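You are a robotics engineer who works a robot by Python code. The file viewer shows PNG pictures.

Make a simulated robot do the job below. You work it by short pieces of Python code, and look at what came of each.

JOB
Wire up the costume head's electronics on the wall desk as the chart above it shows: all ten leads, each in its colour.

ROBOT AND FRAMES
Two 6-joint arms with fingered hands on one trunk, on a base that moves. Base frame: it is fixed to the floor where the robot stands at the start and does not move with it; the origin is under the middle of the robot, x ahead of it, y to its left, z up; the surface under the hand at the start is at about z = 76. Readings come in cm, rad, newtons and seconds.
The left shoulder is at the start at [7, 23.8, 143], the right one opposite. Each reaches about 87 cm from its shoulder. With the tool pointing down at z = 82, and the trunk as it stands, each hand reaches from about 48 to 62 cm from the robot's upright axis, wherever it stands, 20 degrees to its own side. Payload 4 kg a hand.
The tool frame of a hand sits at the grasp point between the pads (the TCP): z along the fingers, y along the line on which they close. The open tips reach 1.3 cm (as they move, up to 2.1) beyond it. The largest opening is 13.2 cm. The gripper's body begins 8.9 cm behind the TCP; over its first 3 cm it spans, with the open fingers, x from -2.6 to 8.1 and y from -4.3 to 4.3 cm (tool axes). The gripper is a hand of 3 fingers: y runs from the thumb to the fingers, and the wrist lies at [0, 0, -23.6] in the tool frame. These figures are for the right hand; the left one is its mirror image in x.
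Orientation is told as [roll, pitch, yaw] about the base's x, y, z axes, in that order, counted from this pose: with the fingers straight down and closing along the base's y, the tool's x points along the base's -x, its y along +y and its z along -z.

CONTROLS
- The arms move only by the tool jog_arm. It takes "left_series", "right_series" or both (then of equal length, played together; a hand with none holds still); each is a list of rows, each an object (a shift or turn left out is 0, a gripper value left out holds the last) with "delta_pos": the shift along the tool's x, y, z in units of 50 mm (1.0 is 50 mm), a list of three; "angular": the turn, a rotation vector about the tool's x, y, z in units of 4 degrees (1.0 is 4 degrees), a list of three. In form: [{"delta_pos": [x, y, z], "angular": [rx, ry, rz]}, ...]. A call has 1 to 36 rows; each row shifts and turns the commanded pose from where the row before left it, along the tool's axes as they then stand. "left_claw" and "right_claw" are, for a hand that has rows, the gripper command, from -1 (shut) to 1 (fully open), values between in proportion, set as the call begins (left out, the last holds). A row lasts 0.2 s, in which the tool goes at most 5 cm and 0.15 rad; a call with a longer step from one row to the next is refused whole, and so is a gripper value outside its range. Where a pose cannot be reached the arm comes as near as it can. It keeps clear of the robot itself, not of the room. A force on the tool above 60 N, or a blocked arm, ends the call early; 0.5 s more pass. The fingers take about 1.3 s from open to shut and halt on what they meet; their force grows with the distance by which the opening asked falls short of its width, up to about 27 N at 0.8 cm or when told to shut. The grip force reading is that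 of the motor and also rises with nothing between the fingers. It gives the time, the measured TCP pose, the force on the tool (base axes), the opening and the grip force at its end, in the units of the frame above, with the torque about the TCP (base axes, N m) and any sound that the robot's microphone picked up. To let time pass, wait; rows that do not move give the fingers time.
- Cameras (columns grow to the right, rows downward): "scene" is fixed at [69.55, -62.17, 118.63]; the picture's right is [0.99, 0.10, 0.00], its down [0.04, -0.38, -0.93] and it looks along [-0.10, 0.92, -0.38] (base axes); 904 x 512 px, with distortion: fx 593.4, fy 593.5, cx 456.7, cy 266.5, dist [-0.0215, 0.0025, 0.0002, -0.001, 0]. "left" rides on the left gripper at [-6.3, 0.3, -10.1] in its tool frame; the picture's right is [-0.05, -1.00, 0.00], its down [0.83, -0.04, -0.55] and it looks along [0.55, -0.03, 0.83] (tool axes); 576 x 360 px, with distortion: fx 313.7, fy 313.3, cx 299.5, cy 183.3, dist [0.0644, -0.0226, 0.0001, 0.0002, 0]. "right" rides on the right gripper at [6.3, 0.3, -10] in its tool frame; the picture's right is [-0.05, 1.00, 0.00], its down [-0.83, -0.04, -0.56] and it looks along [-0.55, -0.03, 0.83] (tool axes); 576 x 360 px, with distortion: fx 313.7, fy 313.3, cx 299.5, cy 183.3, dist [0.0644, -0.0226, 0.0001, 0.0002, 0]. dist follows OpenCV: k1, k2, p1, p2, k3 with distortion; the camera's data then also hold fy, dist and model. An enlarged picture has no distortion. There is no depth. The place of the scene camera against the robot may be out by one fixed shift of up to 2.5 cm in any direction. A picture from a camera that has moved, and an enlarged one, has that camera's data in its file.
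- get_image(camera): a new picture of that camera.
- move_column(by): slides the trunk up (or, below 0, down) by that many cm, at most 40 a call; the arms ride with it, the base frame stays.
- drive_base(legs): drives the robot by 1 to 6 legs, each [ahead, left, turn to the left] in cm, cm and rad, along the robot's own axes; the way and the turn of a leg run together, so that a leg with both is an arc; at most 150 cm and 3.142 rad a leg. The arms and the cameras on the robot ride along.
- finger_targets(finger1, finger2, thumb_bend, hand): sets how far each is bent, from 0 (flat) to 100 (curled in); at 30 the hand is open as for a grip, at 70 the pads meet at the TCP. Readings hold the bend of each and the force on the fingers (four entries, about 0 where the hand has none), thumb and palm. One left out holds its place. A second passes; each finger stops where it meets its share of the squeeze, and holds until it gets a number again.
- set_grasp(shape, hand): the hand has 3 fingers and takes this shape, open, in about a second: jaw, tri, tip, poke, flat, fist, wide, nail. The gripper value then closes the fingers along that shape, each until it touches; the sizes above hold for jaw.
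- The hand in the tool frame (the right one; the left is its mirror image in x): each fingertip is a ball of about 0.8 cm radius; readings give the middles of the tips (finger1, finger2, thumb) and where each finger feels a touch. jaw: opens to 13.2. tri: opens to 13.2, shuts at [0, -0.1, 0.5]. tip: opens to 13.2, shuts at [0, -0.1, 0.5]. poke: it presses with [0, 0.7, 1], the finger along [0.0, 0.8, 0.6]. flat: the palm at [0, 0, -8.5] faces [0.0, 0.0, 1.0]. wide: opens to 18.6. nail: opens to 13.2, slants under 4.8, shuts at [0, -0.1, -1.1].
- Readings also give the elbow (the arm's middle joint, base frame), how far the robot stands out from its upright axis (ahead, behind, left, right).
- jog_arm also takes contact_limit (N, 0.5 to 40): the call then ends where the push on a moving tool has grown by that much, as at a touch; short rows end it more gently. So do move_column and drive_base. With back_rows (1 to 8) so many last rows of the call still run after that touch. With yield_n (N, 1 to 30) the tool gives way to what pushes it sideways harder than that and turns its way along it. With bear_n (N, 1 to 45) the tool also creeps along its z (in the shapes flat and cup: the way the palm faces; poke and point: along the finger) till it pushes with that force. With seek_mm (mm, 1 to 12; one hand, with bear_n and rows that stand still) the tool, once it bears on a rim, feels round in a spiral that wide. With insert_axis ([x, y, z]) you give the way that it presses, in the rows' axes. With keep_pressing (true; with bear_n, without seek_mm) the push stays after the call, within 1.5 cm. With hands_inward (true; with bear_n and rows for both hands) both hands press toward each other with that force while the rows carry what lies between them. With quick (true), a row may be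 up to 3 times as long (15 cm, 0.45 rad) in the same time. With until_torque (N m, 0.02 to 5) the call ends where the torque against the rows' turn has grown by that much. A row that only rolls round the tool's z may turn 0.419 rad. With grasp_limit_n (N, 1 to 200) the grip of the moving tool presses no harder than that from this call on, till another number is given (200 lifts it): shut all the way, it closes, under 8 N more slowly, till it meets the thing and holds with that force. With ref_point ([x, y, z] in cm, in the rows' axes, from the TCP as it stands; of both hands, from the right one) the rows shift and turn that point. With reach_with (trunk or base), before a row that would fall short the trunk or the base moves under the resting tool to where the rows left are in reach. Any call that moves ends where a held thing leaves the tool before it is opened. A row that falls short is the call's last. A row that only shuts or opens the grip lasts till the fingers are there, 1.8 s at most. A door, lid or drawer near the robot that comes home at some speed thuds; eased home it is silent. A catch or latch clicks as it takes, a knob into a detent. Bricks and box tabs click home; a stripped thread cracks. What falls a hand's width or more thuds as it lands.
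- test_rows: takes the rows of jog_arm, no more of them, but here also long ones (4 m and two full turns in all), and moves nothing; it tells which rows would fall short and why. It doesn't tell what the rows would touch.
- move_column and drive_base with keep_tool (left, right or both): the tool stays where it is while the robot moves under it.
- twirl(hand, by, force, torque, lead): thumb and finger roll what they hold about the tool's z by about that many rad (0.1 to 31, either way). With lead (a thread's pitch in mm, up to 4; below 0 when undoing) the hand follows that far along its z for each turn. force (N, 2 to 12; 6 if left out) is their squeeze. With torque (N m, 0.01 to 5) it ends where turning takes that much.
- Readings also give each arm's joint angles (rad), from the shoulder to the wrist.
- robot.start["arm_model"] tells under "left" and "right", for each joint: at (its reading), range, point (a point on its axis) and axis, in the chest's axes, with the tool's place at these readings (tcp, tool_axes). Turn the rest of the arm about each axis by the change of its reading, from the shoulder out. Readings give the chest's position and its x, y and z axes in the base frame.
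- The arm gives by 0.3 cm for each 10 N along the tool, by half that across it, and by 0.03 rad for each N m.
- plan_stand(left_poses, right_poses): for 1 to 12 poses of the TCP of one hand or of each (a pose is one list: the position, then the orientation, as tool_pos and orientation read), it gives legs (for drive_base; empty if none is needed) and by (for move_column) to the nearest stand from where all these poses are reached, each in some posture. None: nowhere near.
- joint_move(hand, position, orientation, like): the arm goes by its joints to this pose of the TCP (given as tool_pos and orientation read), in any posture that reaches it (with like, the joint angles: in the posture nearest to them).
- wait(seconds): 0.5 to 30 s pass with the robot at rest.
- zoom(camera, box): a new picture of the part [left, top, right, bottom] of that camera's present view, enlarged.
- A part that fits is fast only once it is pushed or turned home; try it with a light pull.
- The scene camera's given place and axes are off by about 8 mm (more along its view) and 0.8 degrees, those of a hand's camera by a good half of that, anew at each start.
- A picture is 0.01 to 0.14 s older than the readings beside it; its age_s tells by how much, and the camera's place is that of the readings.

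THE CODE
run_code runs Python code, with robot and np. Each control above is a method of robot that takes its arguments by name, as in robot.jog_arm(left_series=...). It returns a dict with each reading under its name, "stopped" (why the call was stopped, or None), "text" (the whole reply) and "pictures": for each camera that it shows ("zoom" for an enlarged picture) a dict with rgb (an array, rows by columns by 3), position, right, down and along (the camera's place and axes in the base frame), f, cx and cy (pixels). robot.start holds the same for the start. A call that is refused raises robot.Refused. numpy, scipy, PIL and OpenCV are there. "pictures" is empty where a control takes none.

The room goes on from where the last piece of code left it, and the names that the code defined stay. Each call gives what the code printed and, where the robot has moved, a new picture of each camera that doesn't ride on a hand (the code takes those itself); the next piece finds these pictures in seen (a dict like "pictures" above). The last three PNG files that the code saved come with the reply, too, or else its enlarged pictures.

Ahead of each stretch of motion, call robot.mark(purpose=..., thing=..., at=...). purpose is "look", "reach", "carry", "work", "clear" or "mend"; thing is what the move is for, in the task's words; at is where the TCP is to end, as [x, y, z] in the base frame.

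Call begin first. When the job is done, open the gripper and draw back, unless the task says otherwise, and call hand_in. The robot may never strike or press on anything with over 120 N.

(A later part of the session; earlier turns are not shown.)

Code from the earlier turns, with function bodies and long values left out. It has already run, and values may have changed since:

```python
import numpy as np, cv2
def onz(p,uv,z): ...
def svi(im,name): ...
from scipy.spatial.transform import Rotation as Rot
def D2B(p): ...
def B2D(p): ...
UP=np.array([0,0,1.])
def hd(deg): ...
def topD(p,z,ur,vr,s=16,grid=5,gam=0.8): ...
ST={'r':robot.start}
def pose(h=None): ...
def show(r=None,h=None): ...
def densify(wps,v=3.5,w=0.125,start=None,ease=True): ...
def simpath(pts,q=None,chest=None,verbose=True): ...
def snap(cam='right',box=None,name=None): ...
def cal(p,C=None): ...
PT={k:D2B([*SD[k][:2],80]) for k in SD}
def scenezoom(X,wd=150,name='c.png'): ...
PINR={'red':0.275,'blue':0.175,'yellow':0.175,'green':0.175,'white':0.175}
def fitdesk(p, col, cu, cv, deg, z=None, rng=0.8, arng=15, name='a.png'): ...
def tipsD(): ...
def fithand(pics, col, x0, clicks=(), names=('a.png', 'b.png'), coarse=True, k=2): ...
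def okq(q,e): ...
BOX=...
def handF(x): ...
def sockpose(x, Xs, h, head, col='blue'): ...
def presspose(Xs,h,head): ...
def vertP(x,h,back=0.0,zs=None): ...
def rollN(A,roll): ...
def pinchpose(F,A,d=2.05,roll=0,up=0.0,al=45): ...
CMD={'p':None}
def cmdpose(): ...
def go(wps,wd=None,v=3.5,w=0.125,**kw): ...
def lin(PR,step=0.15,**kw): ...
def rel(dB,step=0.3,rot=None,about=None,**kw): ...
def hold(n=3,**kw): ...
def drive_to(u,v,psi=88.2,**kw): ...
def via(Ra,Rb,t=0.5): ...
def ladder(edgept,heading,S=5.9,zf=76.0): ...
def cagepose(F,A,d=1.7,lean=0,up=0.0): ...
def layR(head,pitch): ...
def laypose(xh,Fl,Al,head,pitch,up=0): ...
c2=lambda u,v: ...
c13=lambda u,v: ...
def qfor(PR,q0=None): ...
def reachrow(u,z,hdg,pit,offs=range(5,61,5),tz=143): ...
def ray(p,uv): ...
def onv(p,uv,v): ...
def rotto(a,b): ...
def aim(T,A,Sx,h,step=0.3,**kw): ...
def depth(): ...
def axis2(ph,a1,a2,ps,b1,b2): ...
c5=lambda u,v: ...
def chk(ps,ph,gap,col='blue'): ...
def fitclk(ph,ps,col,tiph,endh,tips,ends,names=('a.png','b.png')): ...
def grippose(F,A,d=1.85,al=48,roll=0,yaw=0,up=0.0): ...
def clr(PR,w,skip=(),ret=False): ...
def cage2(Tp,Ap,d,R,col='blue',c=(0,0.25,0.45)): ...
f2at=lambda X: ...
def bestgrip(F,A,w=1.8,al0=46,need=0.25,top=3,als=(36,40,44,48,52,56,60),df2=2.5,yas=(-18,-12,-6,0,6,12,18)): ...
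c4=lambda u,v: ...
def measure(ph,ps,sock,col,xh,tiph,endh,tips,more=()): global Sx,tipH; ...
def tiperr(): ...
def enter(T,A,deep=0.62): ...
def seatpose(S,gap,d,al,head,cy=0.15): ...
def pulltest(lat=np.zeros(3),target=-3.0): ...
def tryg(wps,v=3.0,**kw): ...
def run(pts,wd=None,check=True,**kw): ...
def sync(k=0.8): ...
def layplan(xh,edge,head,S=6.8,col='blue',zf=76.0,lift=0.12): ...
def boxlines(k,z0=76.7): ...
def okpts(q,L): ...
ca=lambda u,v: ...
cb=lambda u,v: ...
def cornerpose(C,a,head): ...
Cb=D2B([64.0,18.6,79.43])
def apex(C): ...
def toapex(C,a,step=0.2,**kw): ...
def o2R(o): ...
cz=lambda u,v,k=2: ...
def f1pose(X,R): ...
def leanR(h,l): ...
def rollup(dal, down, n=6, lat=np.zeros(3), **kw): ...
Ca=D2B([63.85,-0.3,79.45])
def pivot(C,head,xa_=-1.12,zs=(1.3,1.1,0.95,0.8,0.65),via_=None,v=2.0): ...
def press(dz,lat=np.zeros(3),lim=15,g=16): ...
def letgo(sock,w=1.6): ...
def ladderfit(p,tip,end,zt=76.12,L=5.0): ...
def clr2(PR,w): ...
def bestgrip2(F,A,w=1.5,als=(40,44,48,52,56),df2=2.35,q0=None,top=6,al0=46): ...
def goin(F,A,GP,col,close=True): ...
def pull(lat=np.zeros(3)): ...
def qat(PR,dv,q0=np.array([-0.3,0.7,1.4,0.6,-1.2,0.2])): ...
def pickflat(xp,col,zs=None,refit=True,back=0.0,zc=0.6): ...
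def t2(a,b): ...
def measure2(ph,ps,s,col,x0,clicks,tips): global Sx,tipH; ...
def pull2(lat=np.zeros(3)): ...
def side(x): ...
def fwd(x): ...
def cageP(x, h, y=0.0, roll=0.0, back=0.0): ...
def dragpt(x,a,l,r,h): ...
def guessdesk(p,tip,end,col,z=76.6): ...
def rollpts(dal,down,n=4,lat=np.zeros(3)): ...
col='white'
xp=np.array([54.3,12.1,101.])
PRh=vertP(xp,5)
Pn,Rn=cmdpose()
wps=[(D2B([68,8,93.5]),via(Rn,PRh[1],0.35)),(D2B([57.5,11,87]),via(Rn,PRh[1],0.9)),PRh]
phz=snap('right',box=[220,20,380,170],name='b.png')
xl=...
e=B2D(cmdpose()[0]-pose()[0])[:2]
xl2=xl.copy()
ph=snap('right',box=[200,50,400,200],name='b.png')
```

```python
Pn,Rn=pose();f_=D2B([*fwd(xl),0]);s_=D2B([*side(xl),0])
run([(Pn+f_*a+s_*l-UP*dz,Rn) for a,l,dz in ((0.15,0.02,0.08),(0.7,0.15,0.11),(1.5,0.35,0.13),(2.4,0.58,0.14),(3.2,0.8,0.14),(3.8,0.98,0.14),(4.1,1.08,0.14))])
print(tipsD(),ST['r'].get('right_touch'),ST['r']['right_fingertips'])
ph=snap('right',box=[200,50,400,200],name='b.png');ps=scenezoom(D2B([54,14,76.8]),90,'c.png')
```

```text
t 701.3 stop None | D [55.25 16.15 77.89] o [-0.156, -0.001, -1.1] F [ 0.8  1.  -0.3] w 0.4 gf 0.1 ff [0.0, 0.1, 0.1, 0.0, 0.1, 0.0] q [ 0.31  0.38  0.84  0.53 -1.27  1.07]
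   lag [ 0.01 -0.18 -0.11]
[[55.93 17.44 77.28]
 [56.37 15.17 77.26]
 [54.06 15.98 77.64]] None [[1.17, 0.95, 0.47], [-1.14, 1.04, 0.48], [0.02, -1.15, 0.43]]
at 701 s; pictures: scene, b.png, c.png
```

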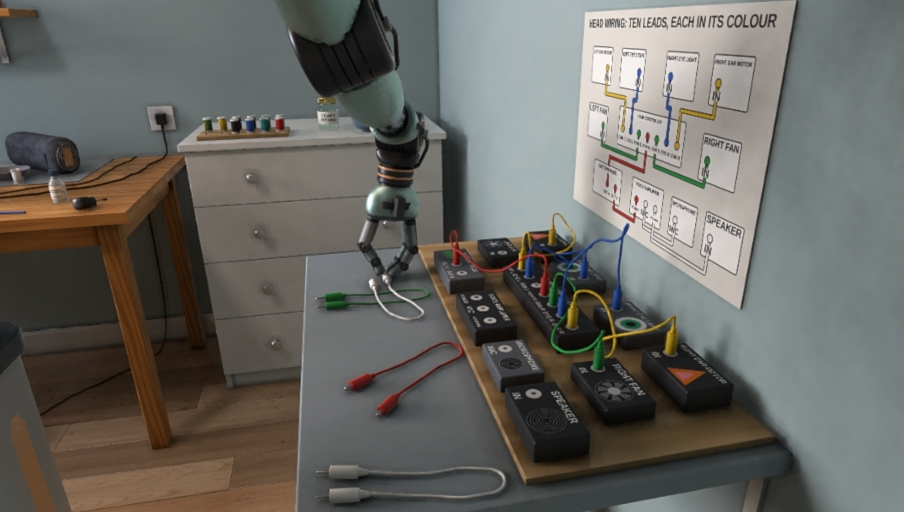

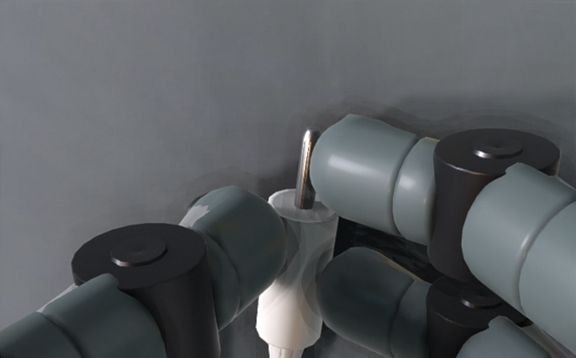

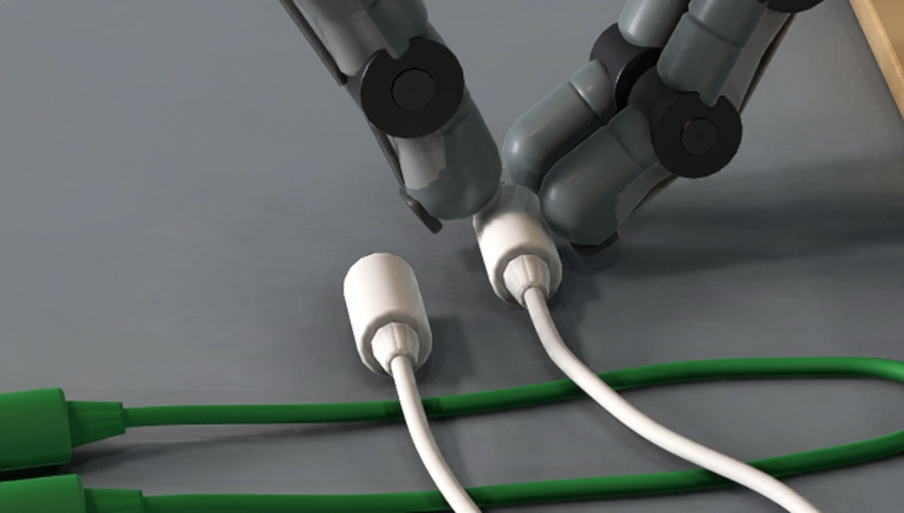

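```python
xg=guessdesk(ph,(311,128),(284,372),col);print(xg)
xp=xg.copy()
robot.mark(purpose='reach',thing='white lead: first plug',at=vertP(xp,0.9)[0].round(1).tolist())
Pn,Rn=cmdpose()
run([(Pn+UP*0.45,Rn)]+densify([cageP(xp,2.3,0.2)],0.8,0.1,start=(Pn+UP*0.45,Rn)),wd=1.7)
phz=snap('right',box=[220,50,400,220],name='b.png')
xp=fitdesk(phz,col,*xp,rng=0.25,arng=0,name='a.png')
```

```text
len 5.05
[55.08856645 14.89153278 90.90660567]
t 702.5 stop None | D [55.19 14.83 78.72] o [0.001, 0.004, -1.239] F [ 0.   0.4 -0.1] w 1.69 gf 0.1 ff [0.0, 0.0, 0.0, 0.1, 0.2, 0.1] q [ 0.16  0.35  1.1   0.36 -1.29  1.36]
   lag [-0.12 -0.07 -0.05]
plug centre [55.08 14.89 91.81] score 0.44
at 703 s; pictures: scene, b.png, a.png
```

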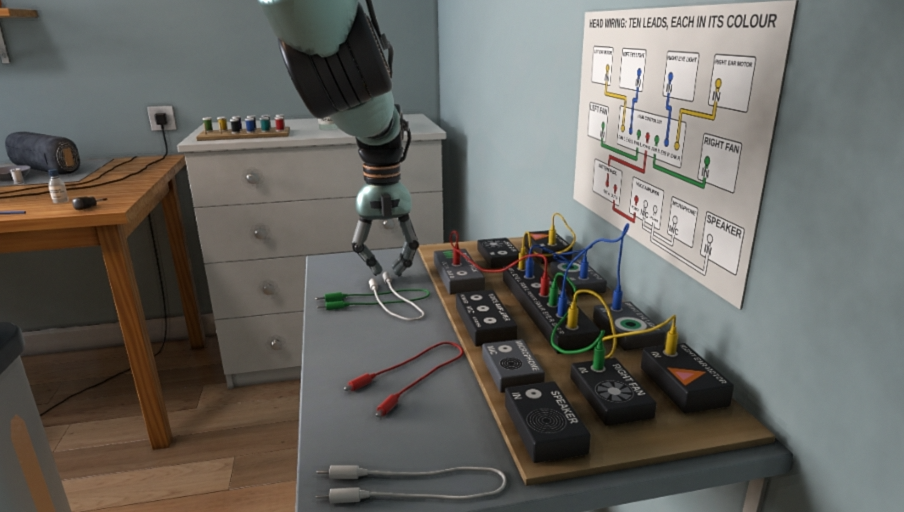

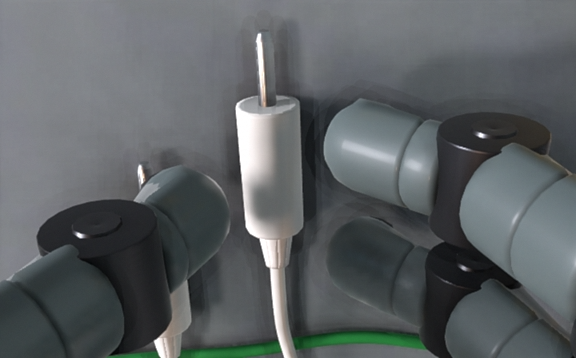

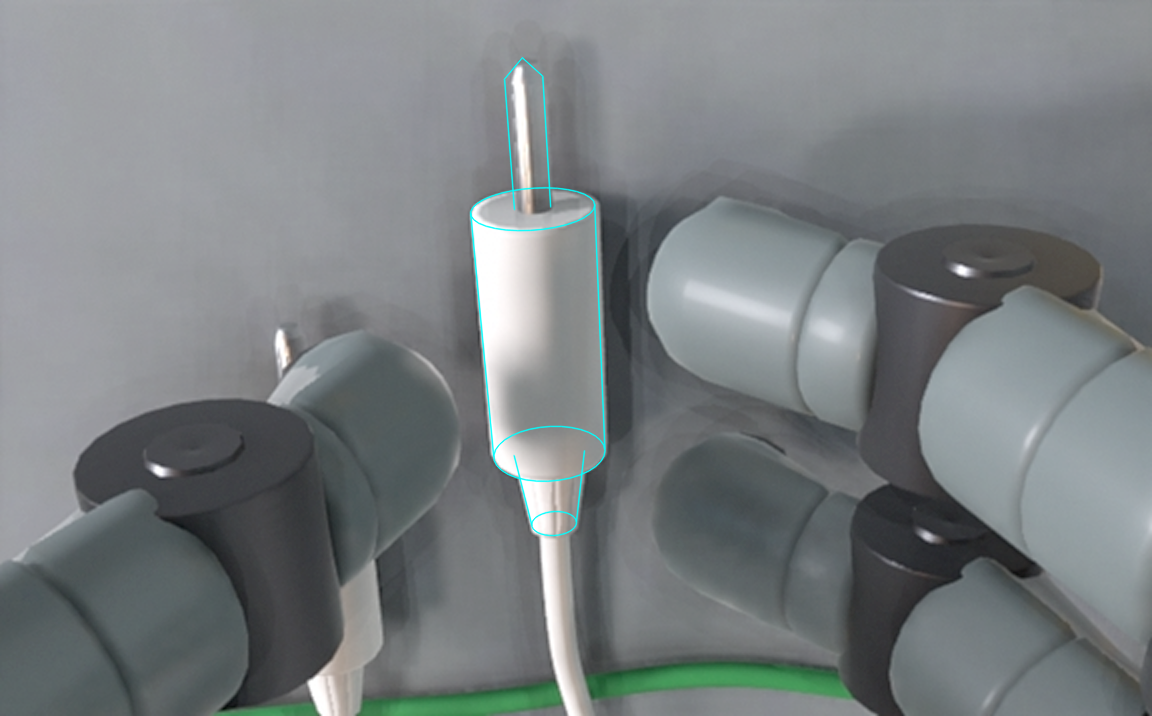

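```python
run([cageP(xp,h,0.2) for h in (1.9,1.5,1.15,0.9,0.72)],contact_limit=4)
P,R=pose();c=R.T@(D2B([xp[0],xp[1],76.6])-P);print('plug in tool',c.round(2),ST['r'].get('right_touch'))
if c[2]>1.1: raise RuntimeError('high')
hold(1,right_claw=-1,grasp_limit_n=5,bear_n=3);print(ST['r']['right_fingertips'],ST['r'].get('right_touch'))
if min(ST['r']['right_finger forces'][:2])<0.5: raise RuntimeError('no grip')
Pn,Rn=pose();head=165
PRh=cornerpose(Ca,(-1.05,-0.2,1.7),head)
robot.mark(purpose='carry',thing='white lead: first plug, to the amplifier corner',at=PRh[0].round(1).tolist())
pts=[(Pn+UP*0.25,Rn),(Pn+UP*0.8,Rn)]+densify([(D2B([55.8,13.5,80.6]),via(Rn,PRh[1],0.15)),(D2B([58,8,82.2]),via(Rn,PRh[1],0.55)),(D2B([60.5,2.5,82.3]),via(Rn,PRh[1],0.92))],1.9,0.11,start=(Pn+UP*0.8,Rn))
simpath(pts);run(pts,wd=0,grasp_limit_n=5)
ph=snap('right',name='a.png');ps=scenezoom(D2B([59,2,79]),260,'b.png');print(ST['r']['right_fingertips'])
```

```text
t 704.3 stop stopped in row 5 (right hand): the force on the tool changed by as much as was asked; the commanded pose now lies on the row's line, as far along as the tool got | D [55.47 14.88 77.46] o [-0.001, 0.001, -1.232] F [-0.4  0.6  0.5] w 1.74 gf 0.1 ff [0.0, 0.1, 0.0, 0.0, 0.0, 0.0] q [ 0.19  0.34  1.02  0.35 -1.25  1.33]
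plug in tool [ 0.03 -0.39  0.86] None
t 705.6 stop None | D [55.37 14.98 77.47] o [-0.001, 0.003, -1.232] F [0.6 0.4 2.5] w 0.71 gf 5.5 ff [3.3, 3.4, 0.0, 0.1, 4.6, 0.0] q [ 0.19  0.34  1.02  0.35 -1.24  1.33]
[[1.25, 1.06, 0.55], [-1.26, 1.22, 0.61], [0.01, -1.27, 0.31]] [[1.05, 0.8, 0.98], [-1.2, 0.74, 1.04], [0.0, -0.64, 0.62]]
sim n 14 err 0.01 marg [0.87 0.74 0.98 2.19 0.64 1.66] maxdq 0.10 min|q5| 1.25 qend [-0.28  0.66  1.53  0.67 -1.26  0.31]
t 707.1 stop stopped in row 6 (right hand): the held thing left the tool; the commanded pose is now the measured one | D [55.8  13.15 80.65] o [0.002, -0.001, -1.013] F [-0.5  0.5  1. ] w 0.01 gf 5.4 ff [0.1, 0.0, 0.0, 0.0, 0.0, 0.2] q [ 0.09  0.4   1.24  0.4  -1.36  1.17]
   >> stopped in row 6 (right hand): the held thing left the tool; the commanded pose is now the measured one
[[1.25, 0.54, 0.64], [-1.21, 0.55, 0.47], [-0.03, -0.73, 0.37]]
at 707 s; pictures: scene, a.png, b.png
```

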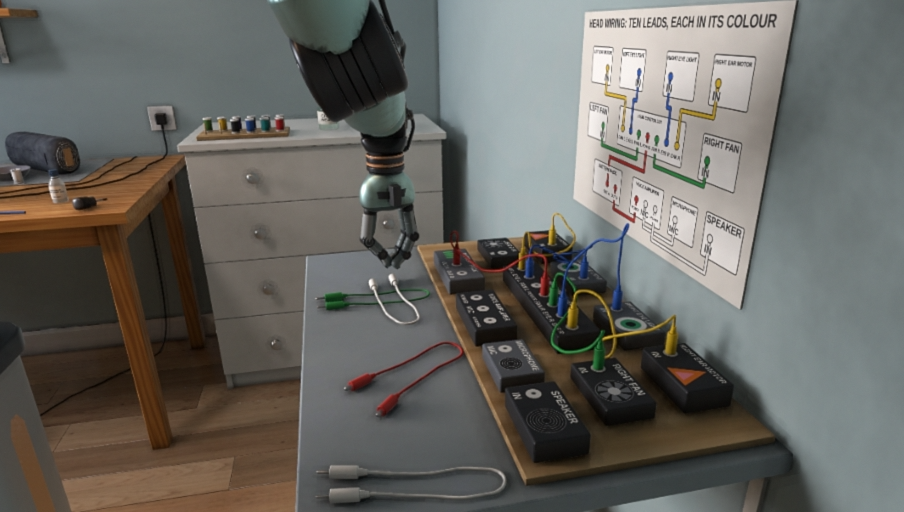

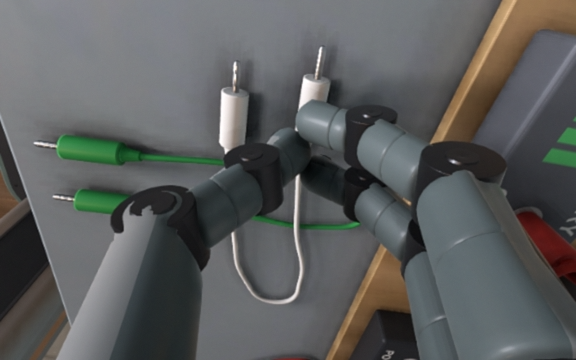

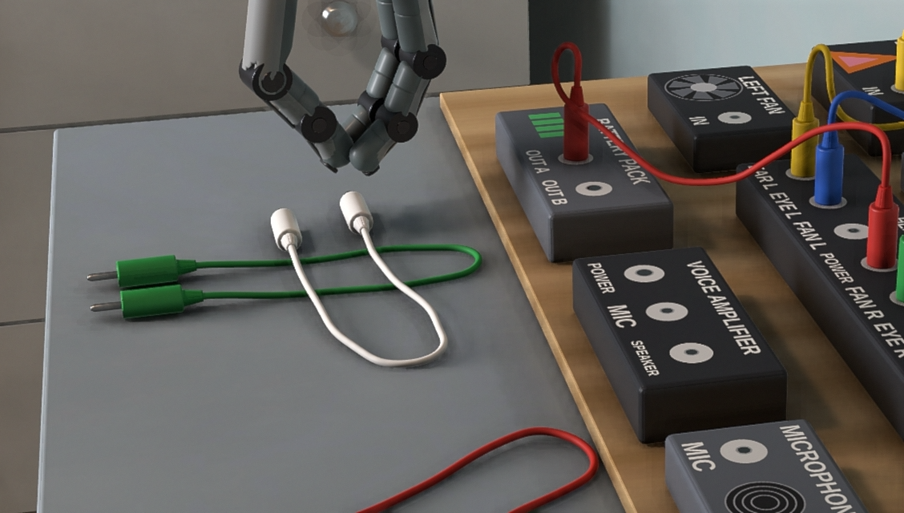

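```python
xg=guessdesk(ph,(323,45),(308,150),col);print(xg)
q=cal(ph);T=B2D(onz(q,(323,45),76.6)[0]);Fq=B2D(onz(q,(317,81),76.6)[0]);print(T,Fq)
d=(T-Fq)[:2];d/=np.linalg.norm(d);xp=np.r_[T[:2]-d*2.75,np.degrees(np.arctan2(d[1],d[0]))];print(xp)
robot.mark(purpose='mend',thing='white lead: first plug, pinch it anew',at=vertP(xp,0.9)[0].round(1).tolist())
go([cageP(xp,2.4,0,2)],wd=1.9,v=1.0)
phz=snap('right',box=[220,50,400,220],name='b.png')
xp=fitdesk(phz,col,*xp,rng=0.5,arng=7.5,name='a.png')
```

```text
len 5.05
[56.18527913 13.68631499 94.82089812]
[55.95217311 16.45021026 76.6       ] [56.0407618  14.94331047 76.6       ]
[56.11356339 13.70495013 93.36447208]
t 708.2 stop None | D [56.18 13.66 78.91] o [-0.038, 0.003, -1.193] F [-1.3  0.5  0.4] w 1.83 gf 0.0 ff [0.0, 0.0, 0.0, 0.1, 0.1, 0.0] q [ 0.14  0.39  1.12  0.44 -1.3   1.29]
   lag [ 0.02 -0.05  0.04]
plug centre [56.13 13.66 92.73] score 0.43
at 708 s; pictures: scene, b.png, a.png
```

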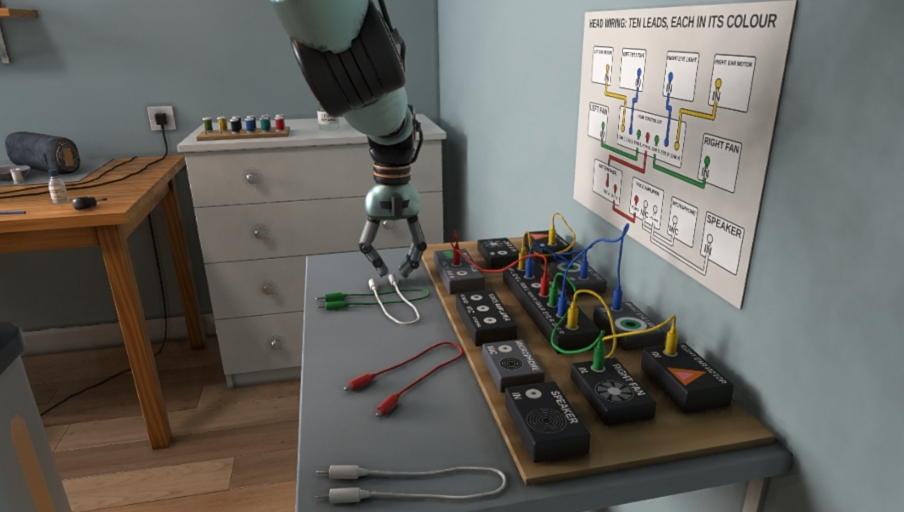

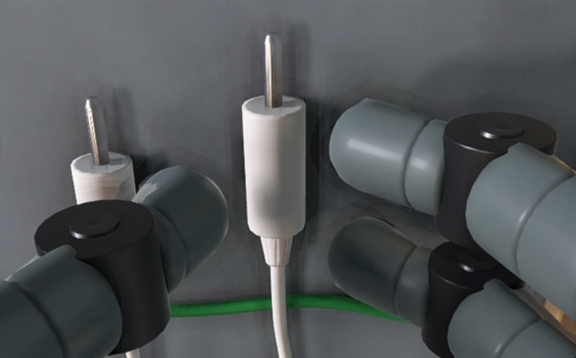

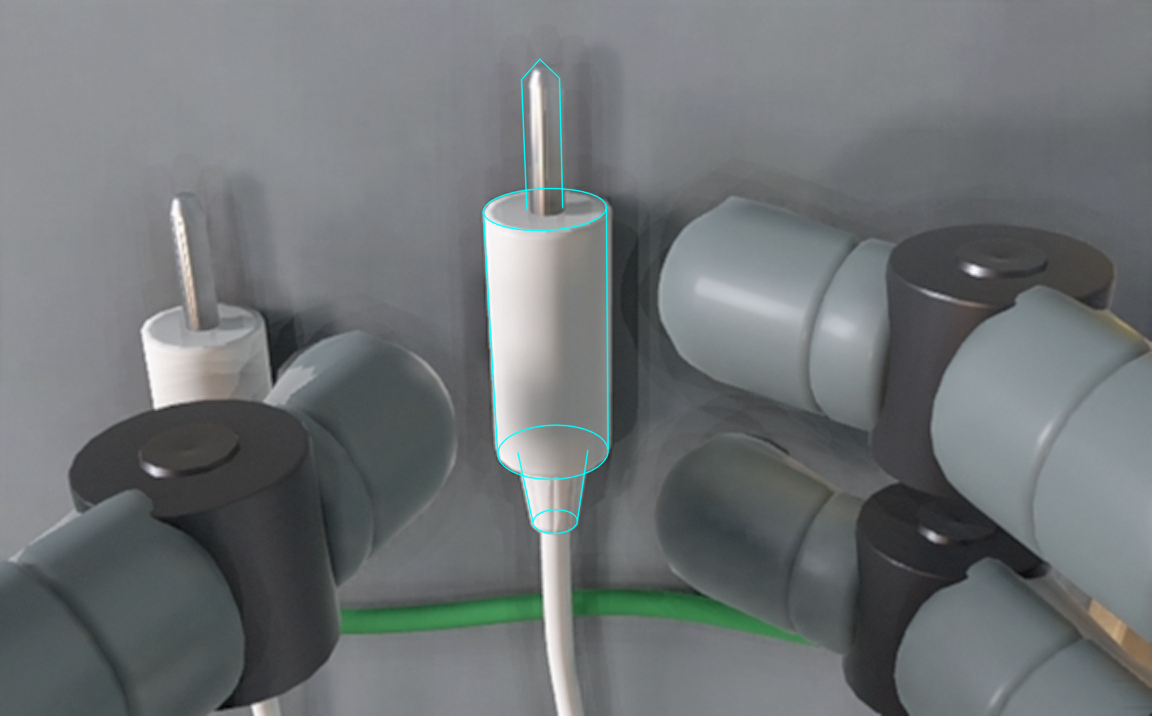

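```python
run([cageP(xp,h,-0.08,2) for h in (1.9,1.5,1.15,0.9,0.7)],contact_limit=4)
hold(2,bear_n=4)
P,R=pose();c=R.T@(D2B([xp[0],xp[1],76.6])-P);print('plug in tool',c.round(2),ST['r'].get('right_touch'))
hold(1,right_claw=-1,grasp_limit_n=5,bear_n=4);print(ST['r']['right_fingertips'],ST['r'].get('right_touch'),tipsD())
ph=snap('right',box=[200,50,400,200],name='a.png');ps=scenezoom(D2B([xp[0],xp[1],76.8]),60,'b.png')
```

```text
t 709.7 stop stopped in row 5 (right hand): the force on the tool changed by as much as was asked; the commanded pose now lies on the row's line, as far along as the tool got | D [56.23 13.88 77.6 ] o [-0.036, 0.002, -1.209] F [-0.   0.3  0.4] w 1.9 gf 0.1 ff [0.3, 0.1, 0.0, 0.0, 0.1, 0.0] q [ 0.16  0.38  1.04  0.43 -1.25  1.28]
t 710.4 stop None | D [56.27 13.85 77.55] o [-0.033, 0.003, -1.207] F [ 0.7 -0.4  5.1] w 1.92 gf 0.0 ff [2.5, 2.2, 0.1, 0.1, 0.1, 0.0] q [ 0.17  0.38  1.03  0.43 -1.24  1.28]
plug in tool [-0.18 -0.12  0.95] [[0.97, 1.52, 1.38], [-1.27, 1.59, 1.41], None]
t 711.7 stop None | D [56.26 13.67 77.5 ] o [-0.035, 0.004, -1.205] F [1.1 0.7 2.9] w 1.02 gf 4.8 ff [2.1, 3.7, 0.1, 0.1, 3.9, 0.0] q [ 0.17  0.38  1.03  0.43 -1.24  1.28]
[[1.23, 1.32, 0.4], [-1.21, 1.23, 0.48], [-0.04, -1.2, 0.4]] [[1.07, 0.73, 0.77], [-1.21, 0.95, 1.1], [0.06, -0.42, 0.57]] [[57.5  14.97 77.06]
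 [57.53 12.53 76.97]
 [55.05 13.57 77.14]]
at 712 s; pictures: scene, a.png, b.png
```

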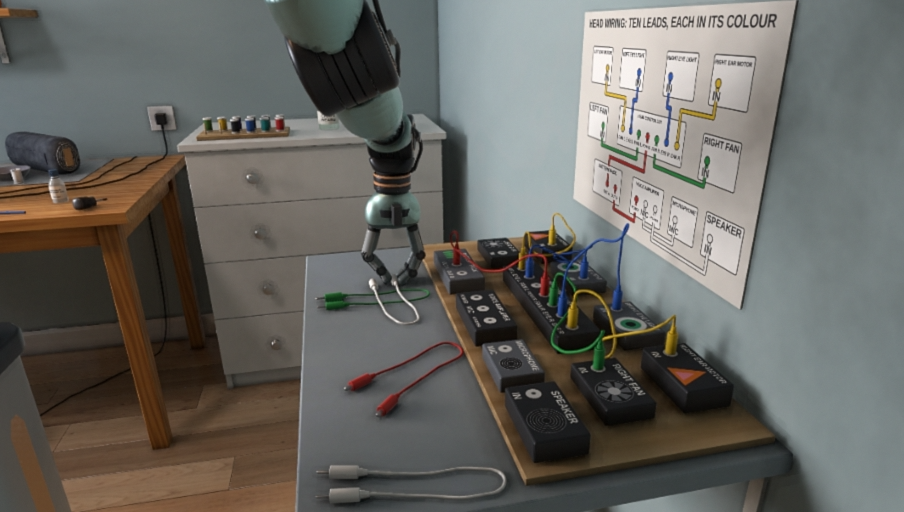

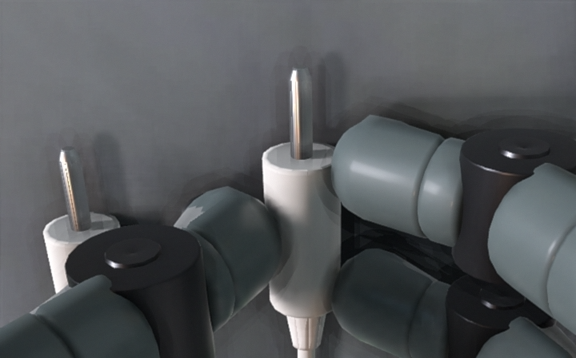

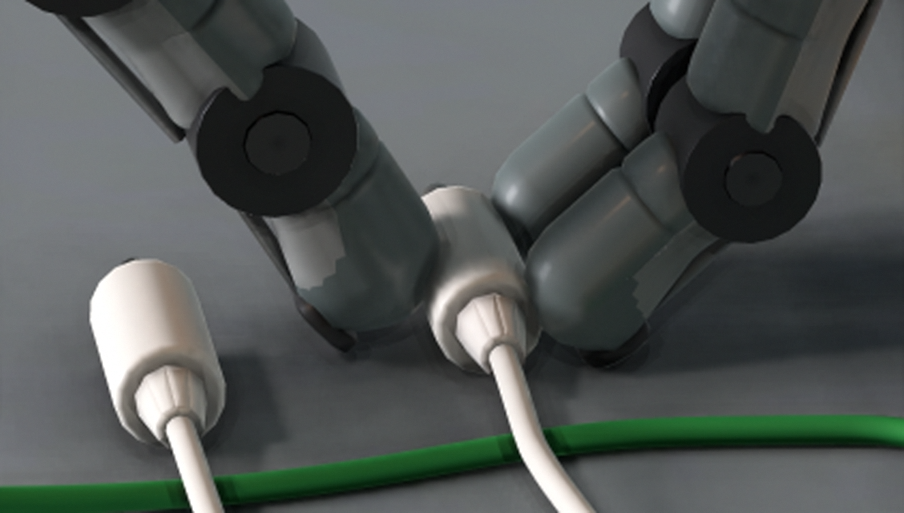

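```python
xt=np.array([-0.2,0.2,0.95,28,6.])
for s_ in ('mic','aMIC'):
  for hh in (-140,-125,-110,-95,-80,0,20,40):
    PR=sockpose(xt,PT[s_],2.3,hh,col);q,e,m=qfor(PR,np.array([-0.3,0.7,1.4,0.6,-1.3,1.2 if hh<-50 else 0]));PR0=sockpose(xt,PT[s_],0.0,hh,col)
    B0=dict(BOX);BOX.pop('mic');BOX.pop('amp');c=clr(PR0,1.6,ret=True);BOX.update(B0)
    print(s_,hh,q.round(2),round(e,2),round(m,2),round(c[0],2),c[1],B2D(PR0[0]+PR0[1]@[6.7,0,-11]).round(1))
for C in (Cb,Ca): print(qfor(cornerpose(C,(-1.05,-0.2,1.0),158)))
```

```text
mic -140 [-0.54  0.96  1.22  1.41 -1.32  1.71] 0.0 0.61 2.23 ('f1nail', 'board') [74.2 -8.6 87.8]
mic -125 [-0.51  0.93  1.29  1.23 -1.4   1.58] 0.0 0.61 2.23 ('f1nail', 'board') [71.6 -6.9 87.8]
mic -110 [-0.5   0.89  1.37  1.06 -1.45  1.45] 0.01 0.56 2.23 ('f1nail', 'board') [68.7 -5.9 87.8]
mic -95 [-0.51  0.86  1.46  0.89 -1.49  1.31] 0.0 0.52 2.23 ('f1nail', 'board') [65.7 -5.6 87.8]
mic -80 [-0.53  0.82  1.55  0.72 -1.51  1.16] 0.0 0.5 2.23 ('f1nail', 'board') [62.7 -6.2 87.8]
mic 0 [-0.93  0.73  1.88 -0.02 -1.08  0.32] 0.0 0.22 2.23 ('f1nail', 'board') [ 54.8 -19.   87.8]
mic 20 [-1.05  0.77  1.87 -0.16 -0.85  0.19] 0.0 0.1 2.23 ('f1nail', 'board') [ 56.1 -22.9  87.8]
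mic 40 [-1.15  0.84  1.83 -0.34 -0.6   0.13] 0.05 0.0 2.23 ('f1nail', 'board') [ 58.6 -26.1  87.8]
aMIC -140 [-0.08  0.8   0.99  1.11 -1.57  1.69] 0.01 0.43 2.6 ('f1nail', 'board') [74.3  2.4 88.1]
aMIC -125 [-0.05  0.76  1.04  0.94 -1.64  1.52] 0.01 0.37 2.6 ('f1nail', 'board') [71.7  4.1 88.1]
aMIC -110 [-0.05  0.72  1.11  0.79 -1.68  1.35] 0.0 0.33 2.6 ('f1nail', 'board') [68.8  5.1 88.1]
aMIC -95 [-0.08  0.68  1.2   0.64 -1.7   1.17] 0.0 0.3 2.6 ('f1nail', 'board') [65.8  5.4 88.1]
aMIC -80 [-0.12  0.64  1.31  0.5  -1.71  1.  ] 0.0 0.3 2.6 ('f1nail', 'board') [62.8  4.8 88.1]
aMIC 0 [-0.59  0.63  1.78  0.04 -1.26  0.07] 0.0 0.57 2.6 ('f1nail', 'board') [54.9 -8.  88.1]
aMIC 20 [-0.72  0.7   1.82  0.01 -1.02 -0.11] 0.0 0.43 2.6 ('f1nail', 'board') [ 56.2 -11.9  88.1]
aMIC 40 [-0.85  0.81  1.81  0.   -0.76 -0.27] 0.0 0.3 2.6 ('f1nail', 'board') [ 58.7 -15.1  88.1]
(array([ 0.47208596,  0.42603718,  0.65019169,  0.40611987, -1.19186138,
       -0.00882304]), np.float64(0.0007732167921038484), np.float64(0.6152816906847384))
(array([-0.31465759,  0.6946159 ,  1.45206836,  0.72253117, -1.16664446,
        0.27061339]), np.float64(0.003669784124214045), np.float64(0.8372624088616059))
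at 712 s; pictures: none, as the robot has not moved
```

```python
Pn,Rn=pose();C=Pn+Rn@np.array([0,1.2,1.4]);Q=Rot.from_rotvec(Rn[:,0]*np.radians(-2.5)).as_matrix()
CMD['p']=None
run([(C+Q@(Pn-C)-UP*0.04,Q@Rn)],wd=0,grasp_limit_n=5);print(tipsD(),ST['r'].get('right_touch'))
Pn,Rn=pose();CMD['p']=None
robot.mark(purpose='carry',thing='white lead: first plug, to a module corner',at=cornerpose(Cb,(-1.05,-0.2,1.7),155)[0].round(1).tolist())
run([(Pn+UP*h+hd(60)*h*0.15,Rn) for h in (0.2,0.6,1.2,1.7,2.0)],wd=0,grasp_limit_n=5)
print(ST['r']['right_fingertips'],ST['r'].get('right_touch'))
ph=snap('right',box=[200,50,400,200],name='a.png');ps=scenezoom(pose()[0]-UP*0.8,60,'b.png')
```

```text
t 712.4 stop None | D [56.06 13.85 77.38] o [0.01, 0.002, -1.207] F [-0.1 -0.4  2.7] w 1.02 gf 5.1 ff [2.1, 3.0, 0.0, 0.0, 6.3, 0.1] q [ 0.16  0.36  1.06  0.36 -1.24  1.31]
   lag [-0.13  0.18 -0.03]
[[57.33 15.15 77.  ]
 [57.36 12.71 76.91]
 [54.99 13.84 76.99]] [[1.21, 0.71, 0.68], [-1.19, 0.8, 0.87], [-0.07, -0.7, 0.86]]
t 713.6 stop None | D [56.39 13.97 79.3 ] o [0.01, 0.002, -1.207] F [-0.1  0.3 -0.5] w 0.87 gf 4.7 ff [1.8, 1.7, 0.0, 0.0, 3.8, 0.0] q [ 0.13  0.38  1.14  0.38 -1.3   1.33]
   lag [ 0.17 -0.14 -0.08]
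[[1.23, 1.32, 0.4], [-1.21, 1.23, 0.58], [-0.01, -1.18, 0.47]] [[1.23, 0.66, 0.72], [-1.1, 0.59, 0.67], [-0.02, -0.51, 0.64]]
at 714 s; pictures: scene, a.png, b.png
```

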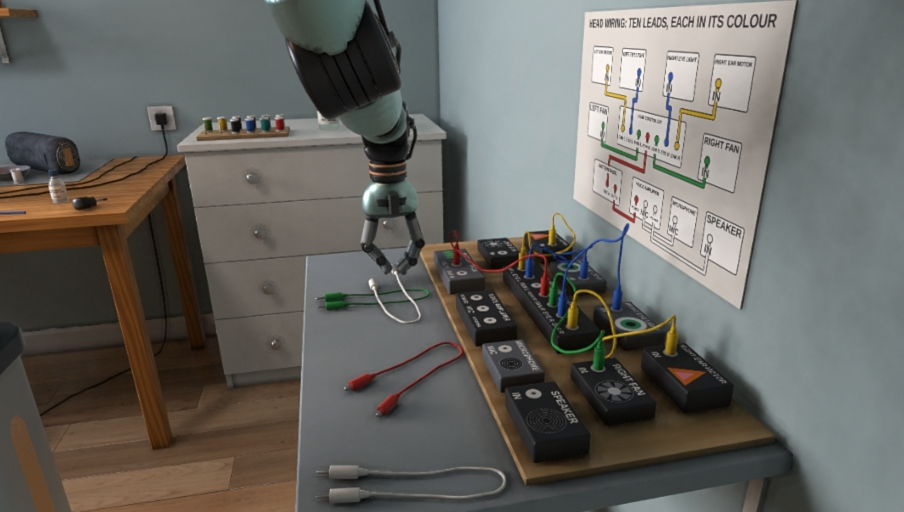

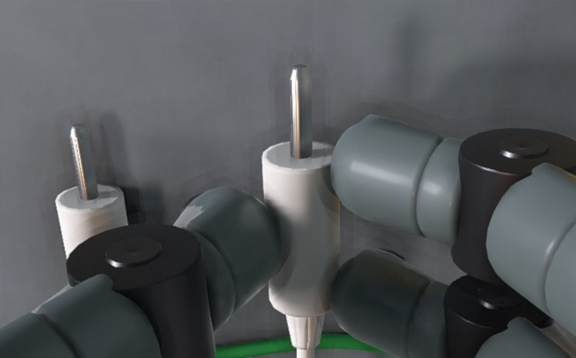

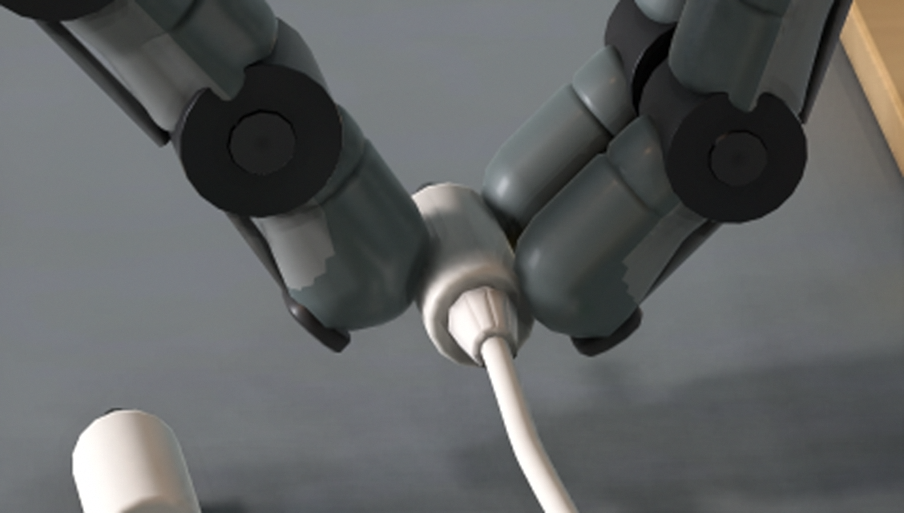

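```python
Pn,Rn=cmdpose();head=160
PRh=cornerpose(Ca,(-1.05,-0.2,1.7),head)
robot.mark(purpose='carry',thing='white lead: first plug, to the amplifier corner',at=PRh[0].round(1).tolist())
pts=densify([(D2B([57,12.5,81.5]),via(Rn,PRh[1],0.15)),(D2B([58,7.5,82.6]),via(Rn,PRh[1],0.55)),(D2B([60.5,2.3,82.4]),via(Rn,PRh[1],0.92))],1.6,0.1,start=cmdpose())
simpath(pts);r=run(pts,wd=0,grasp_limit_n=5)
print(ST['r']['right_fingertips'],ST['r'].get('right_touch'))
ph=snap('right',name='a.png');ps=scenezoom(D2B([59,0,79]),260,'b.png')
```

```text
sim n 12 err 0.01 marg [0.86 0.79 0.97 2.19 0.63 1.71] maxdq 0.09 min|q5| 1.26 qend [-0.29  0.67  1.54  0.67 -1.26  0.39]
t 716.5 stop None | D [60.39  2.16 82.43] o [0.001, -0.002, -0.13] F [-0.3  0.2  0.6] w 0.87 gf 4.8 ff [1.8, 1.7, 0.1, 0.0, 3.9, 0.0] q [-0.3   0.67  1.55  0.68 -1.25  0.4 ]
   lag [-0.11 -0.14  0.03]
[[1.23, 1.32, 0.4], [-1.21, 1.23, 0.58], [-0.01, -1.18, 0.47]] [[1.16, 0.66, 0.65], [-1.08, 0.55, 0.79], [-0.03, -0.46, 0.58]]
at 716 s; pictures: scene, a.png, b.png
```

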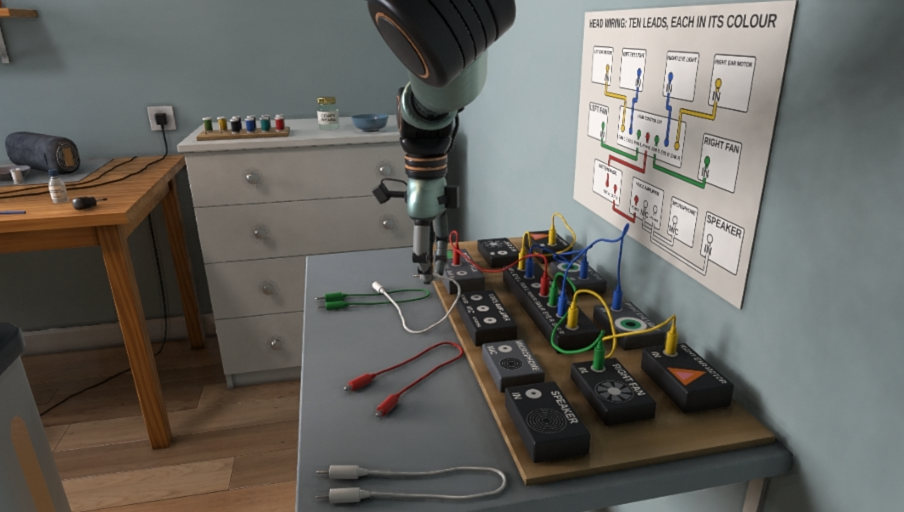

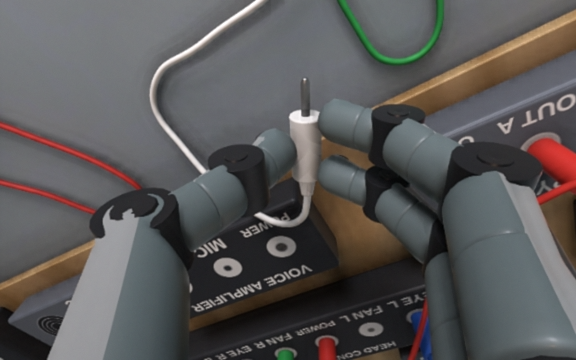

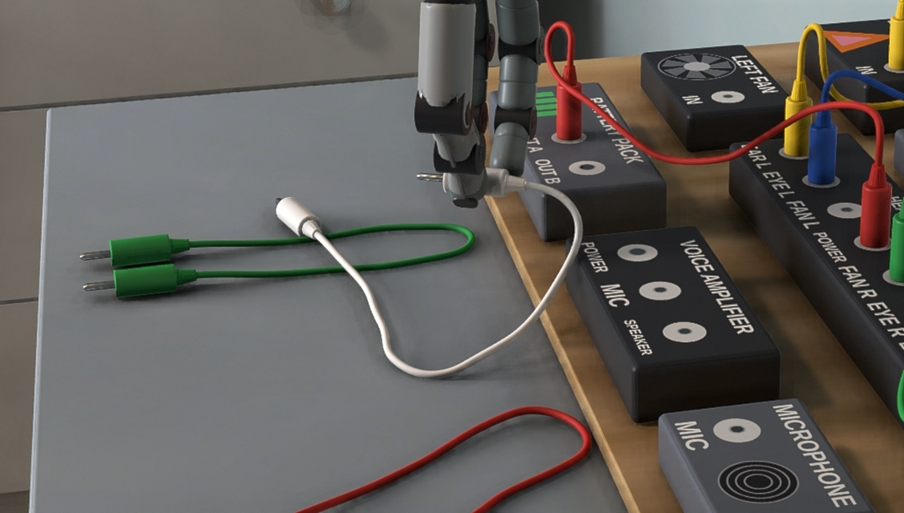

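```python
pivot(Ca,head,xa_=-1.05,zs=(1.25,1.05,0.86,0.7,0.56,0.45),via_=[(PRh[0]+UP*0.6+hd(150)*0.6,PRh[1])],v=1.6)
ph=snap('right',box=[220,30,412,230],name='a.png');ps=scenezoom(pose()[0],110,'b.png')
```

```text
sim n 4 err 0.01 marg [0.82 1.09 0.97 2.13 0.77 2.63] maxdq 0.06 min|q5| 1.17 qend [-0.33  0.72  1.48  0.74 -1.17  0.25]
min clr (np.float64(1.642161921180452), ('th_0', 'amp'))
t 717.6 stop None | D [62.91  0.22 81.11] o [-0.004, -0.002, -0.035] F [-0.6  0.5  0. ] w 0.87 gf 4.8 ff [1.7, 1.8, 0.1, 0.0, 3.9, 0.0] q [-0.34  0.72  1.49  0.74 -1.17  0.26]
   lag [-0.02 -0.03 -0.04]
apex [-1.06 -0.16  1.66] [[1.23, 1.32, 0.4], [-1.21, 1.23, 0.58], [-0.01, -1.18, 0.47]]
t 719.2 stop None | D [62.92  0.33 80.04] o [-0.003, -0.002, -0.035] F [-1.1  0.8  1.7] w 0.77 gf 5.1 ff [0.1, 2.4, 0.0, 0.0, 2.5, 0.0] q [-0.31  0.69  1.44  0.72 -1.16  0.23]
   lag [-0.02  0.08  0.13]
apex [-1.09 -0.27  0.59] [[1.25, 1.0, 0.37], [-1.16, 1.1, 0.45], [0.01, -0.98, 0.24]] [None, [-0.88, 0.68, 0.38], [-0.32, -0.3, 0.36]]
at 719 s; pictures: scene, a.png, b.png
```

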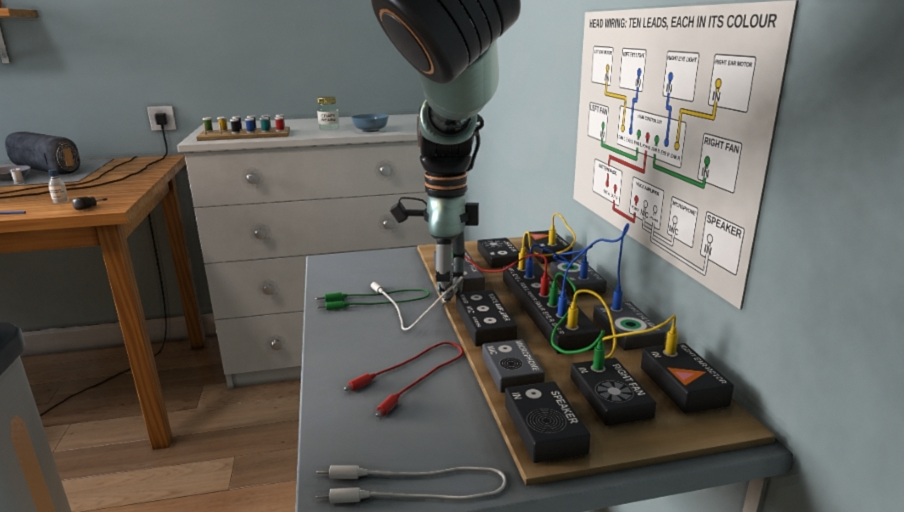

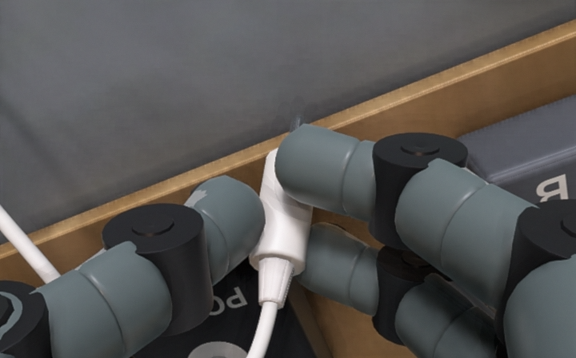

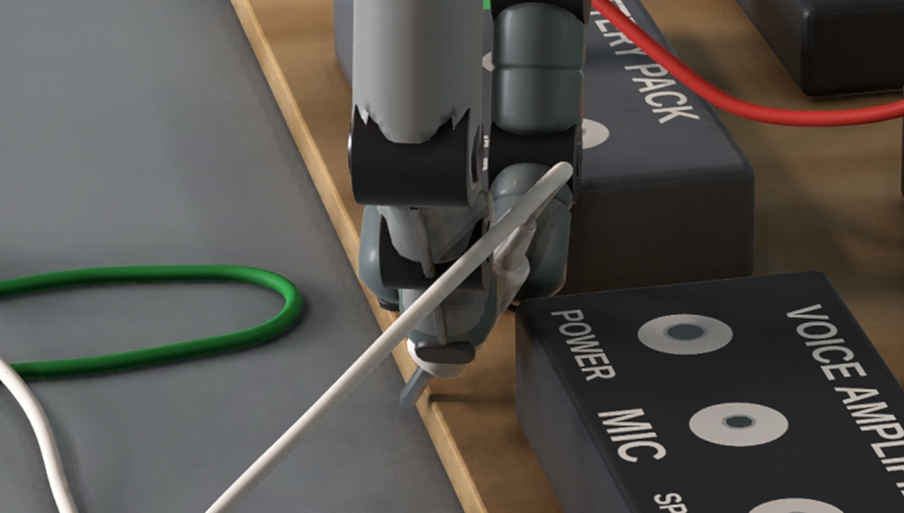

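```python
PINR['white']=0.14
xh=fithand([ph,ps],col,np.array([-0.1,0.2,0.9,32,7.]),clicks=[(0,'tip',(299,112)),(1,'tip',(403,407)),(0,'end',(272,303)),(1,'end',(526,226))])
s='mic';head=-120
PRs=sockpose(xh,PT[s],2.4,head,col);Pn,Rn=cmdpose()
wps=[(Pn+UP*1.6+Rn[:,0]*0.4,Rn),(D2B([61.5,0,86]),via(Rn,PRs[1],0.35)),(D2B([60.8,-2.5,90.5]),via(Rn,PRs[1],0.8)),(D2B([62.5,-9,92]),PRs[1]),(D2B([65,-15.5,91.2]),PRs[1])]
simpath(densify(wps+[PRs],2.4,0.115,start=cmdpose()))
```

```text
in hand [-0.24  0.39  1.04 31.16  9.91] score [np.float64(0.12), np.float64(-0.09)] click 0.079
   tip s 0.30 dist 1.72 [ 1.34  0.55 -0.92]
   tip s -0.85 dist 0.99 [-0.49  0.85  0.12]
   tip s -0.79 dist 1.41 [ 0.65 -1.24 -0.14]
sim n 22 err 0.01 marg [0.47 1.11 0.96 1.4  0.18 1.34] maxdq 0.13 min|q5| 1.18 qend [-0.41  0.88  1.23  1.13 -1.52  1.39]
at 719 s; pictures: a.png, b.png
```

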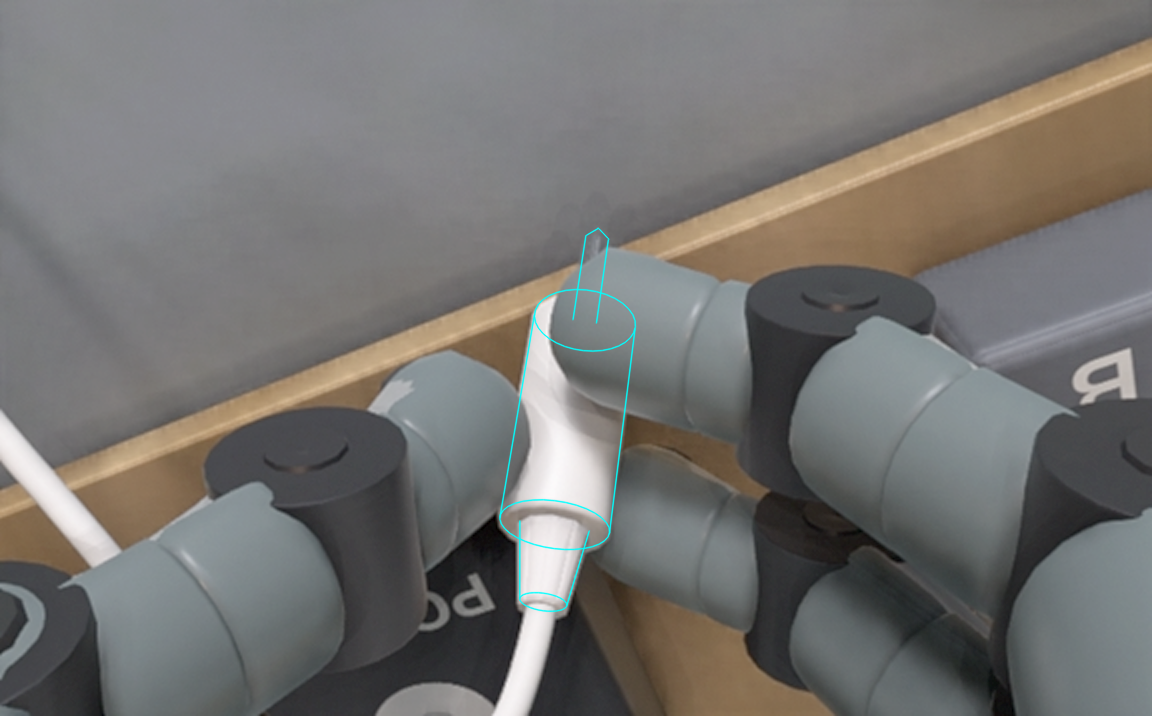

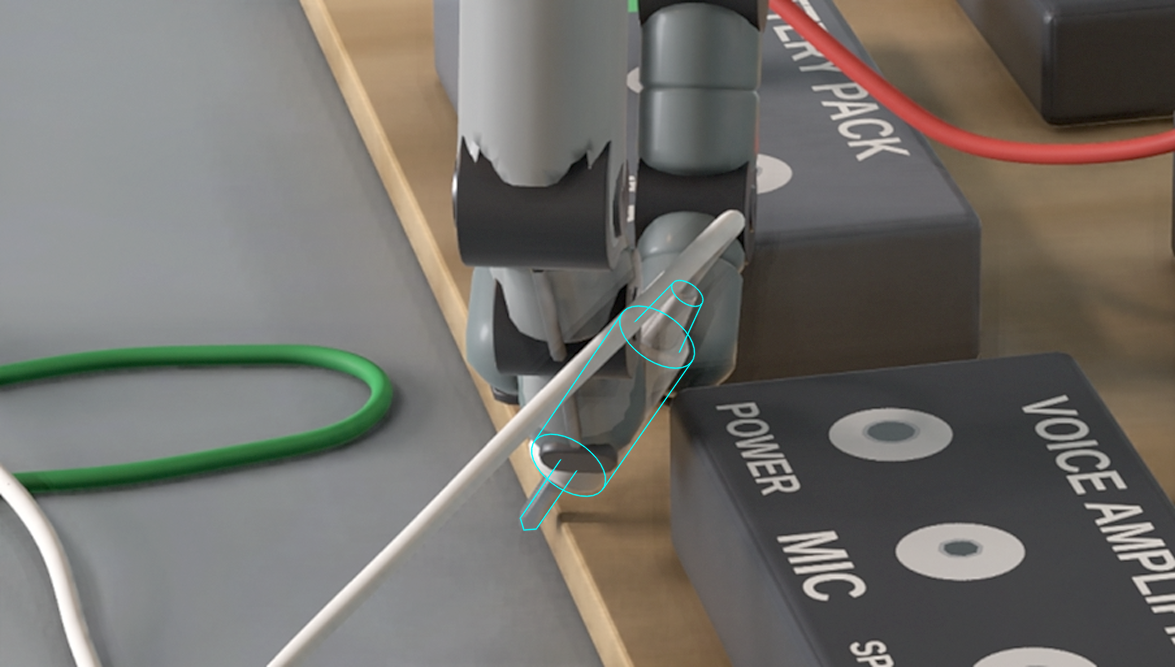

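```python
robot.mark(purpose='carry',thing='white lead: first plug, to the microphone',at=sockpose(xh,PT[s],0,head,col)[0].round(1).tolist())
tryg(wps[:4],v=2.2,w=0.115,wd=0,grasp_limit_n=5)
print(ST['r']['right_fingertips'],ST['r'].get('right_touch'))
ps=scenezoom(D2B([57,0,83]),300,'b.png')
```

```text
sim n 16 err 0.00 marg [0.79 1.11 0.96 1.62 0.18 1.34] maxdq 0.12 min|q5| 1.18 qend [-0.36  0.99  1.52  1.24 -1.7   1.66]
min clr (np.float64(2.8763519572229246), ('f2nail', 'amp'))
t 723.2 stop None | D [62.49 -8.95 92.07] o [-0.203, -0.54, -1.399] F [ 1.3  0.4 -0.1] w 0.77 gf 4.7 ff [0.0, 2.8, 0.0, 0.1, 2.8, 0.0] q [-0.37  1.    1.52  1.25 -1.7   1.66]
   lag [-0.01  0.05  0.07]
[[1.22, 0.87, 0.38], [-1.16, 1.1, 0.45], [0.01, -0.98, 0.24]] [None, [-0.91, 0.7, 0.39], [-0.32, -0.45, 0.36]]
at 723 s; pictures: scene, b.png
```

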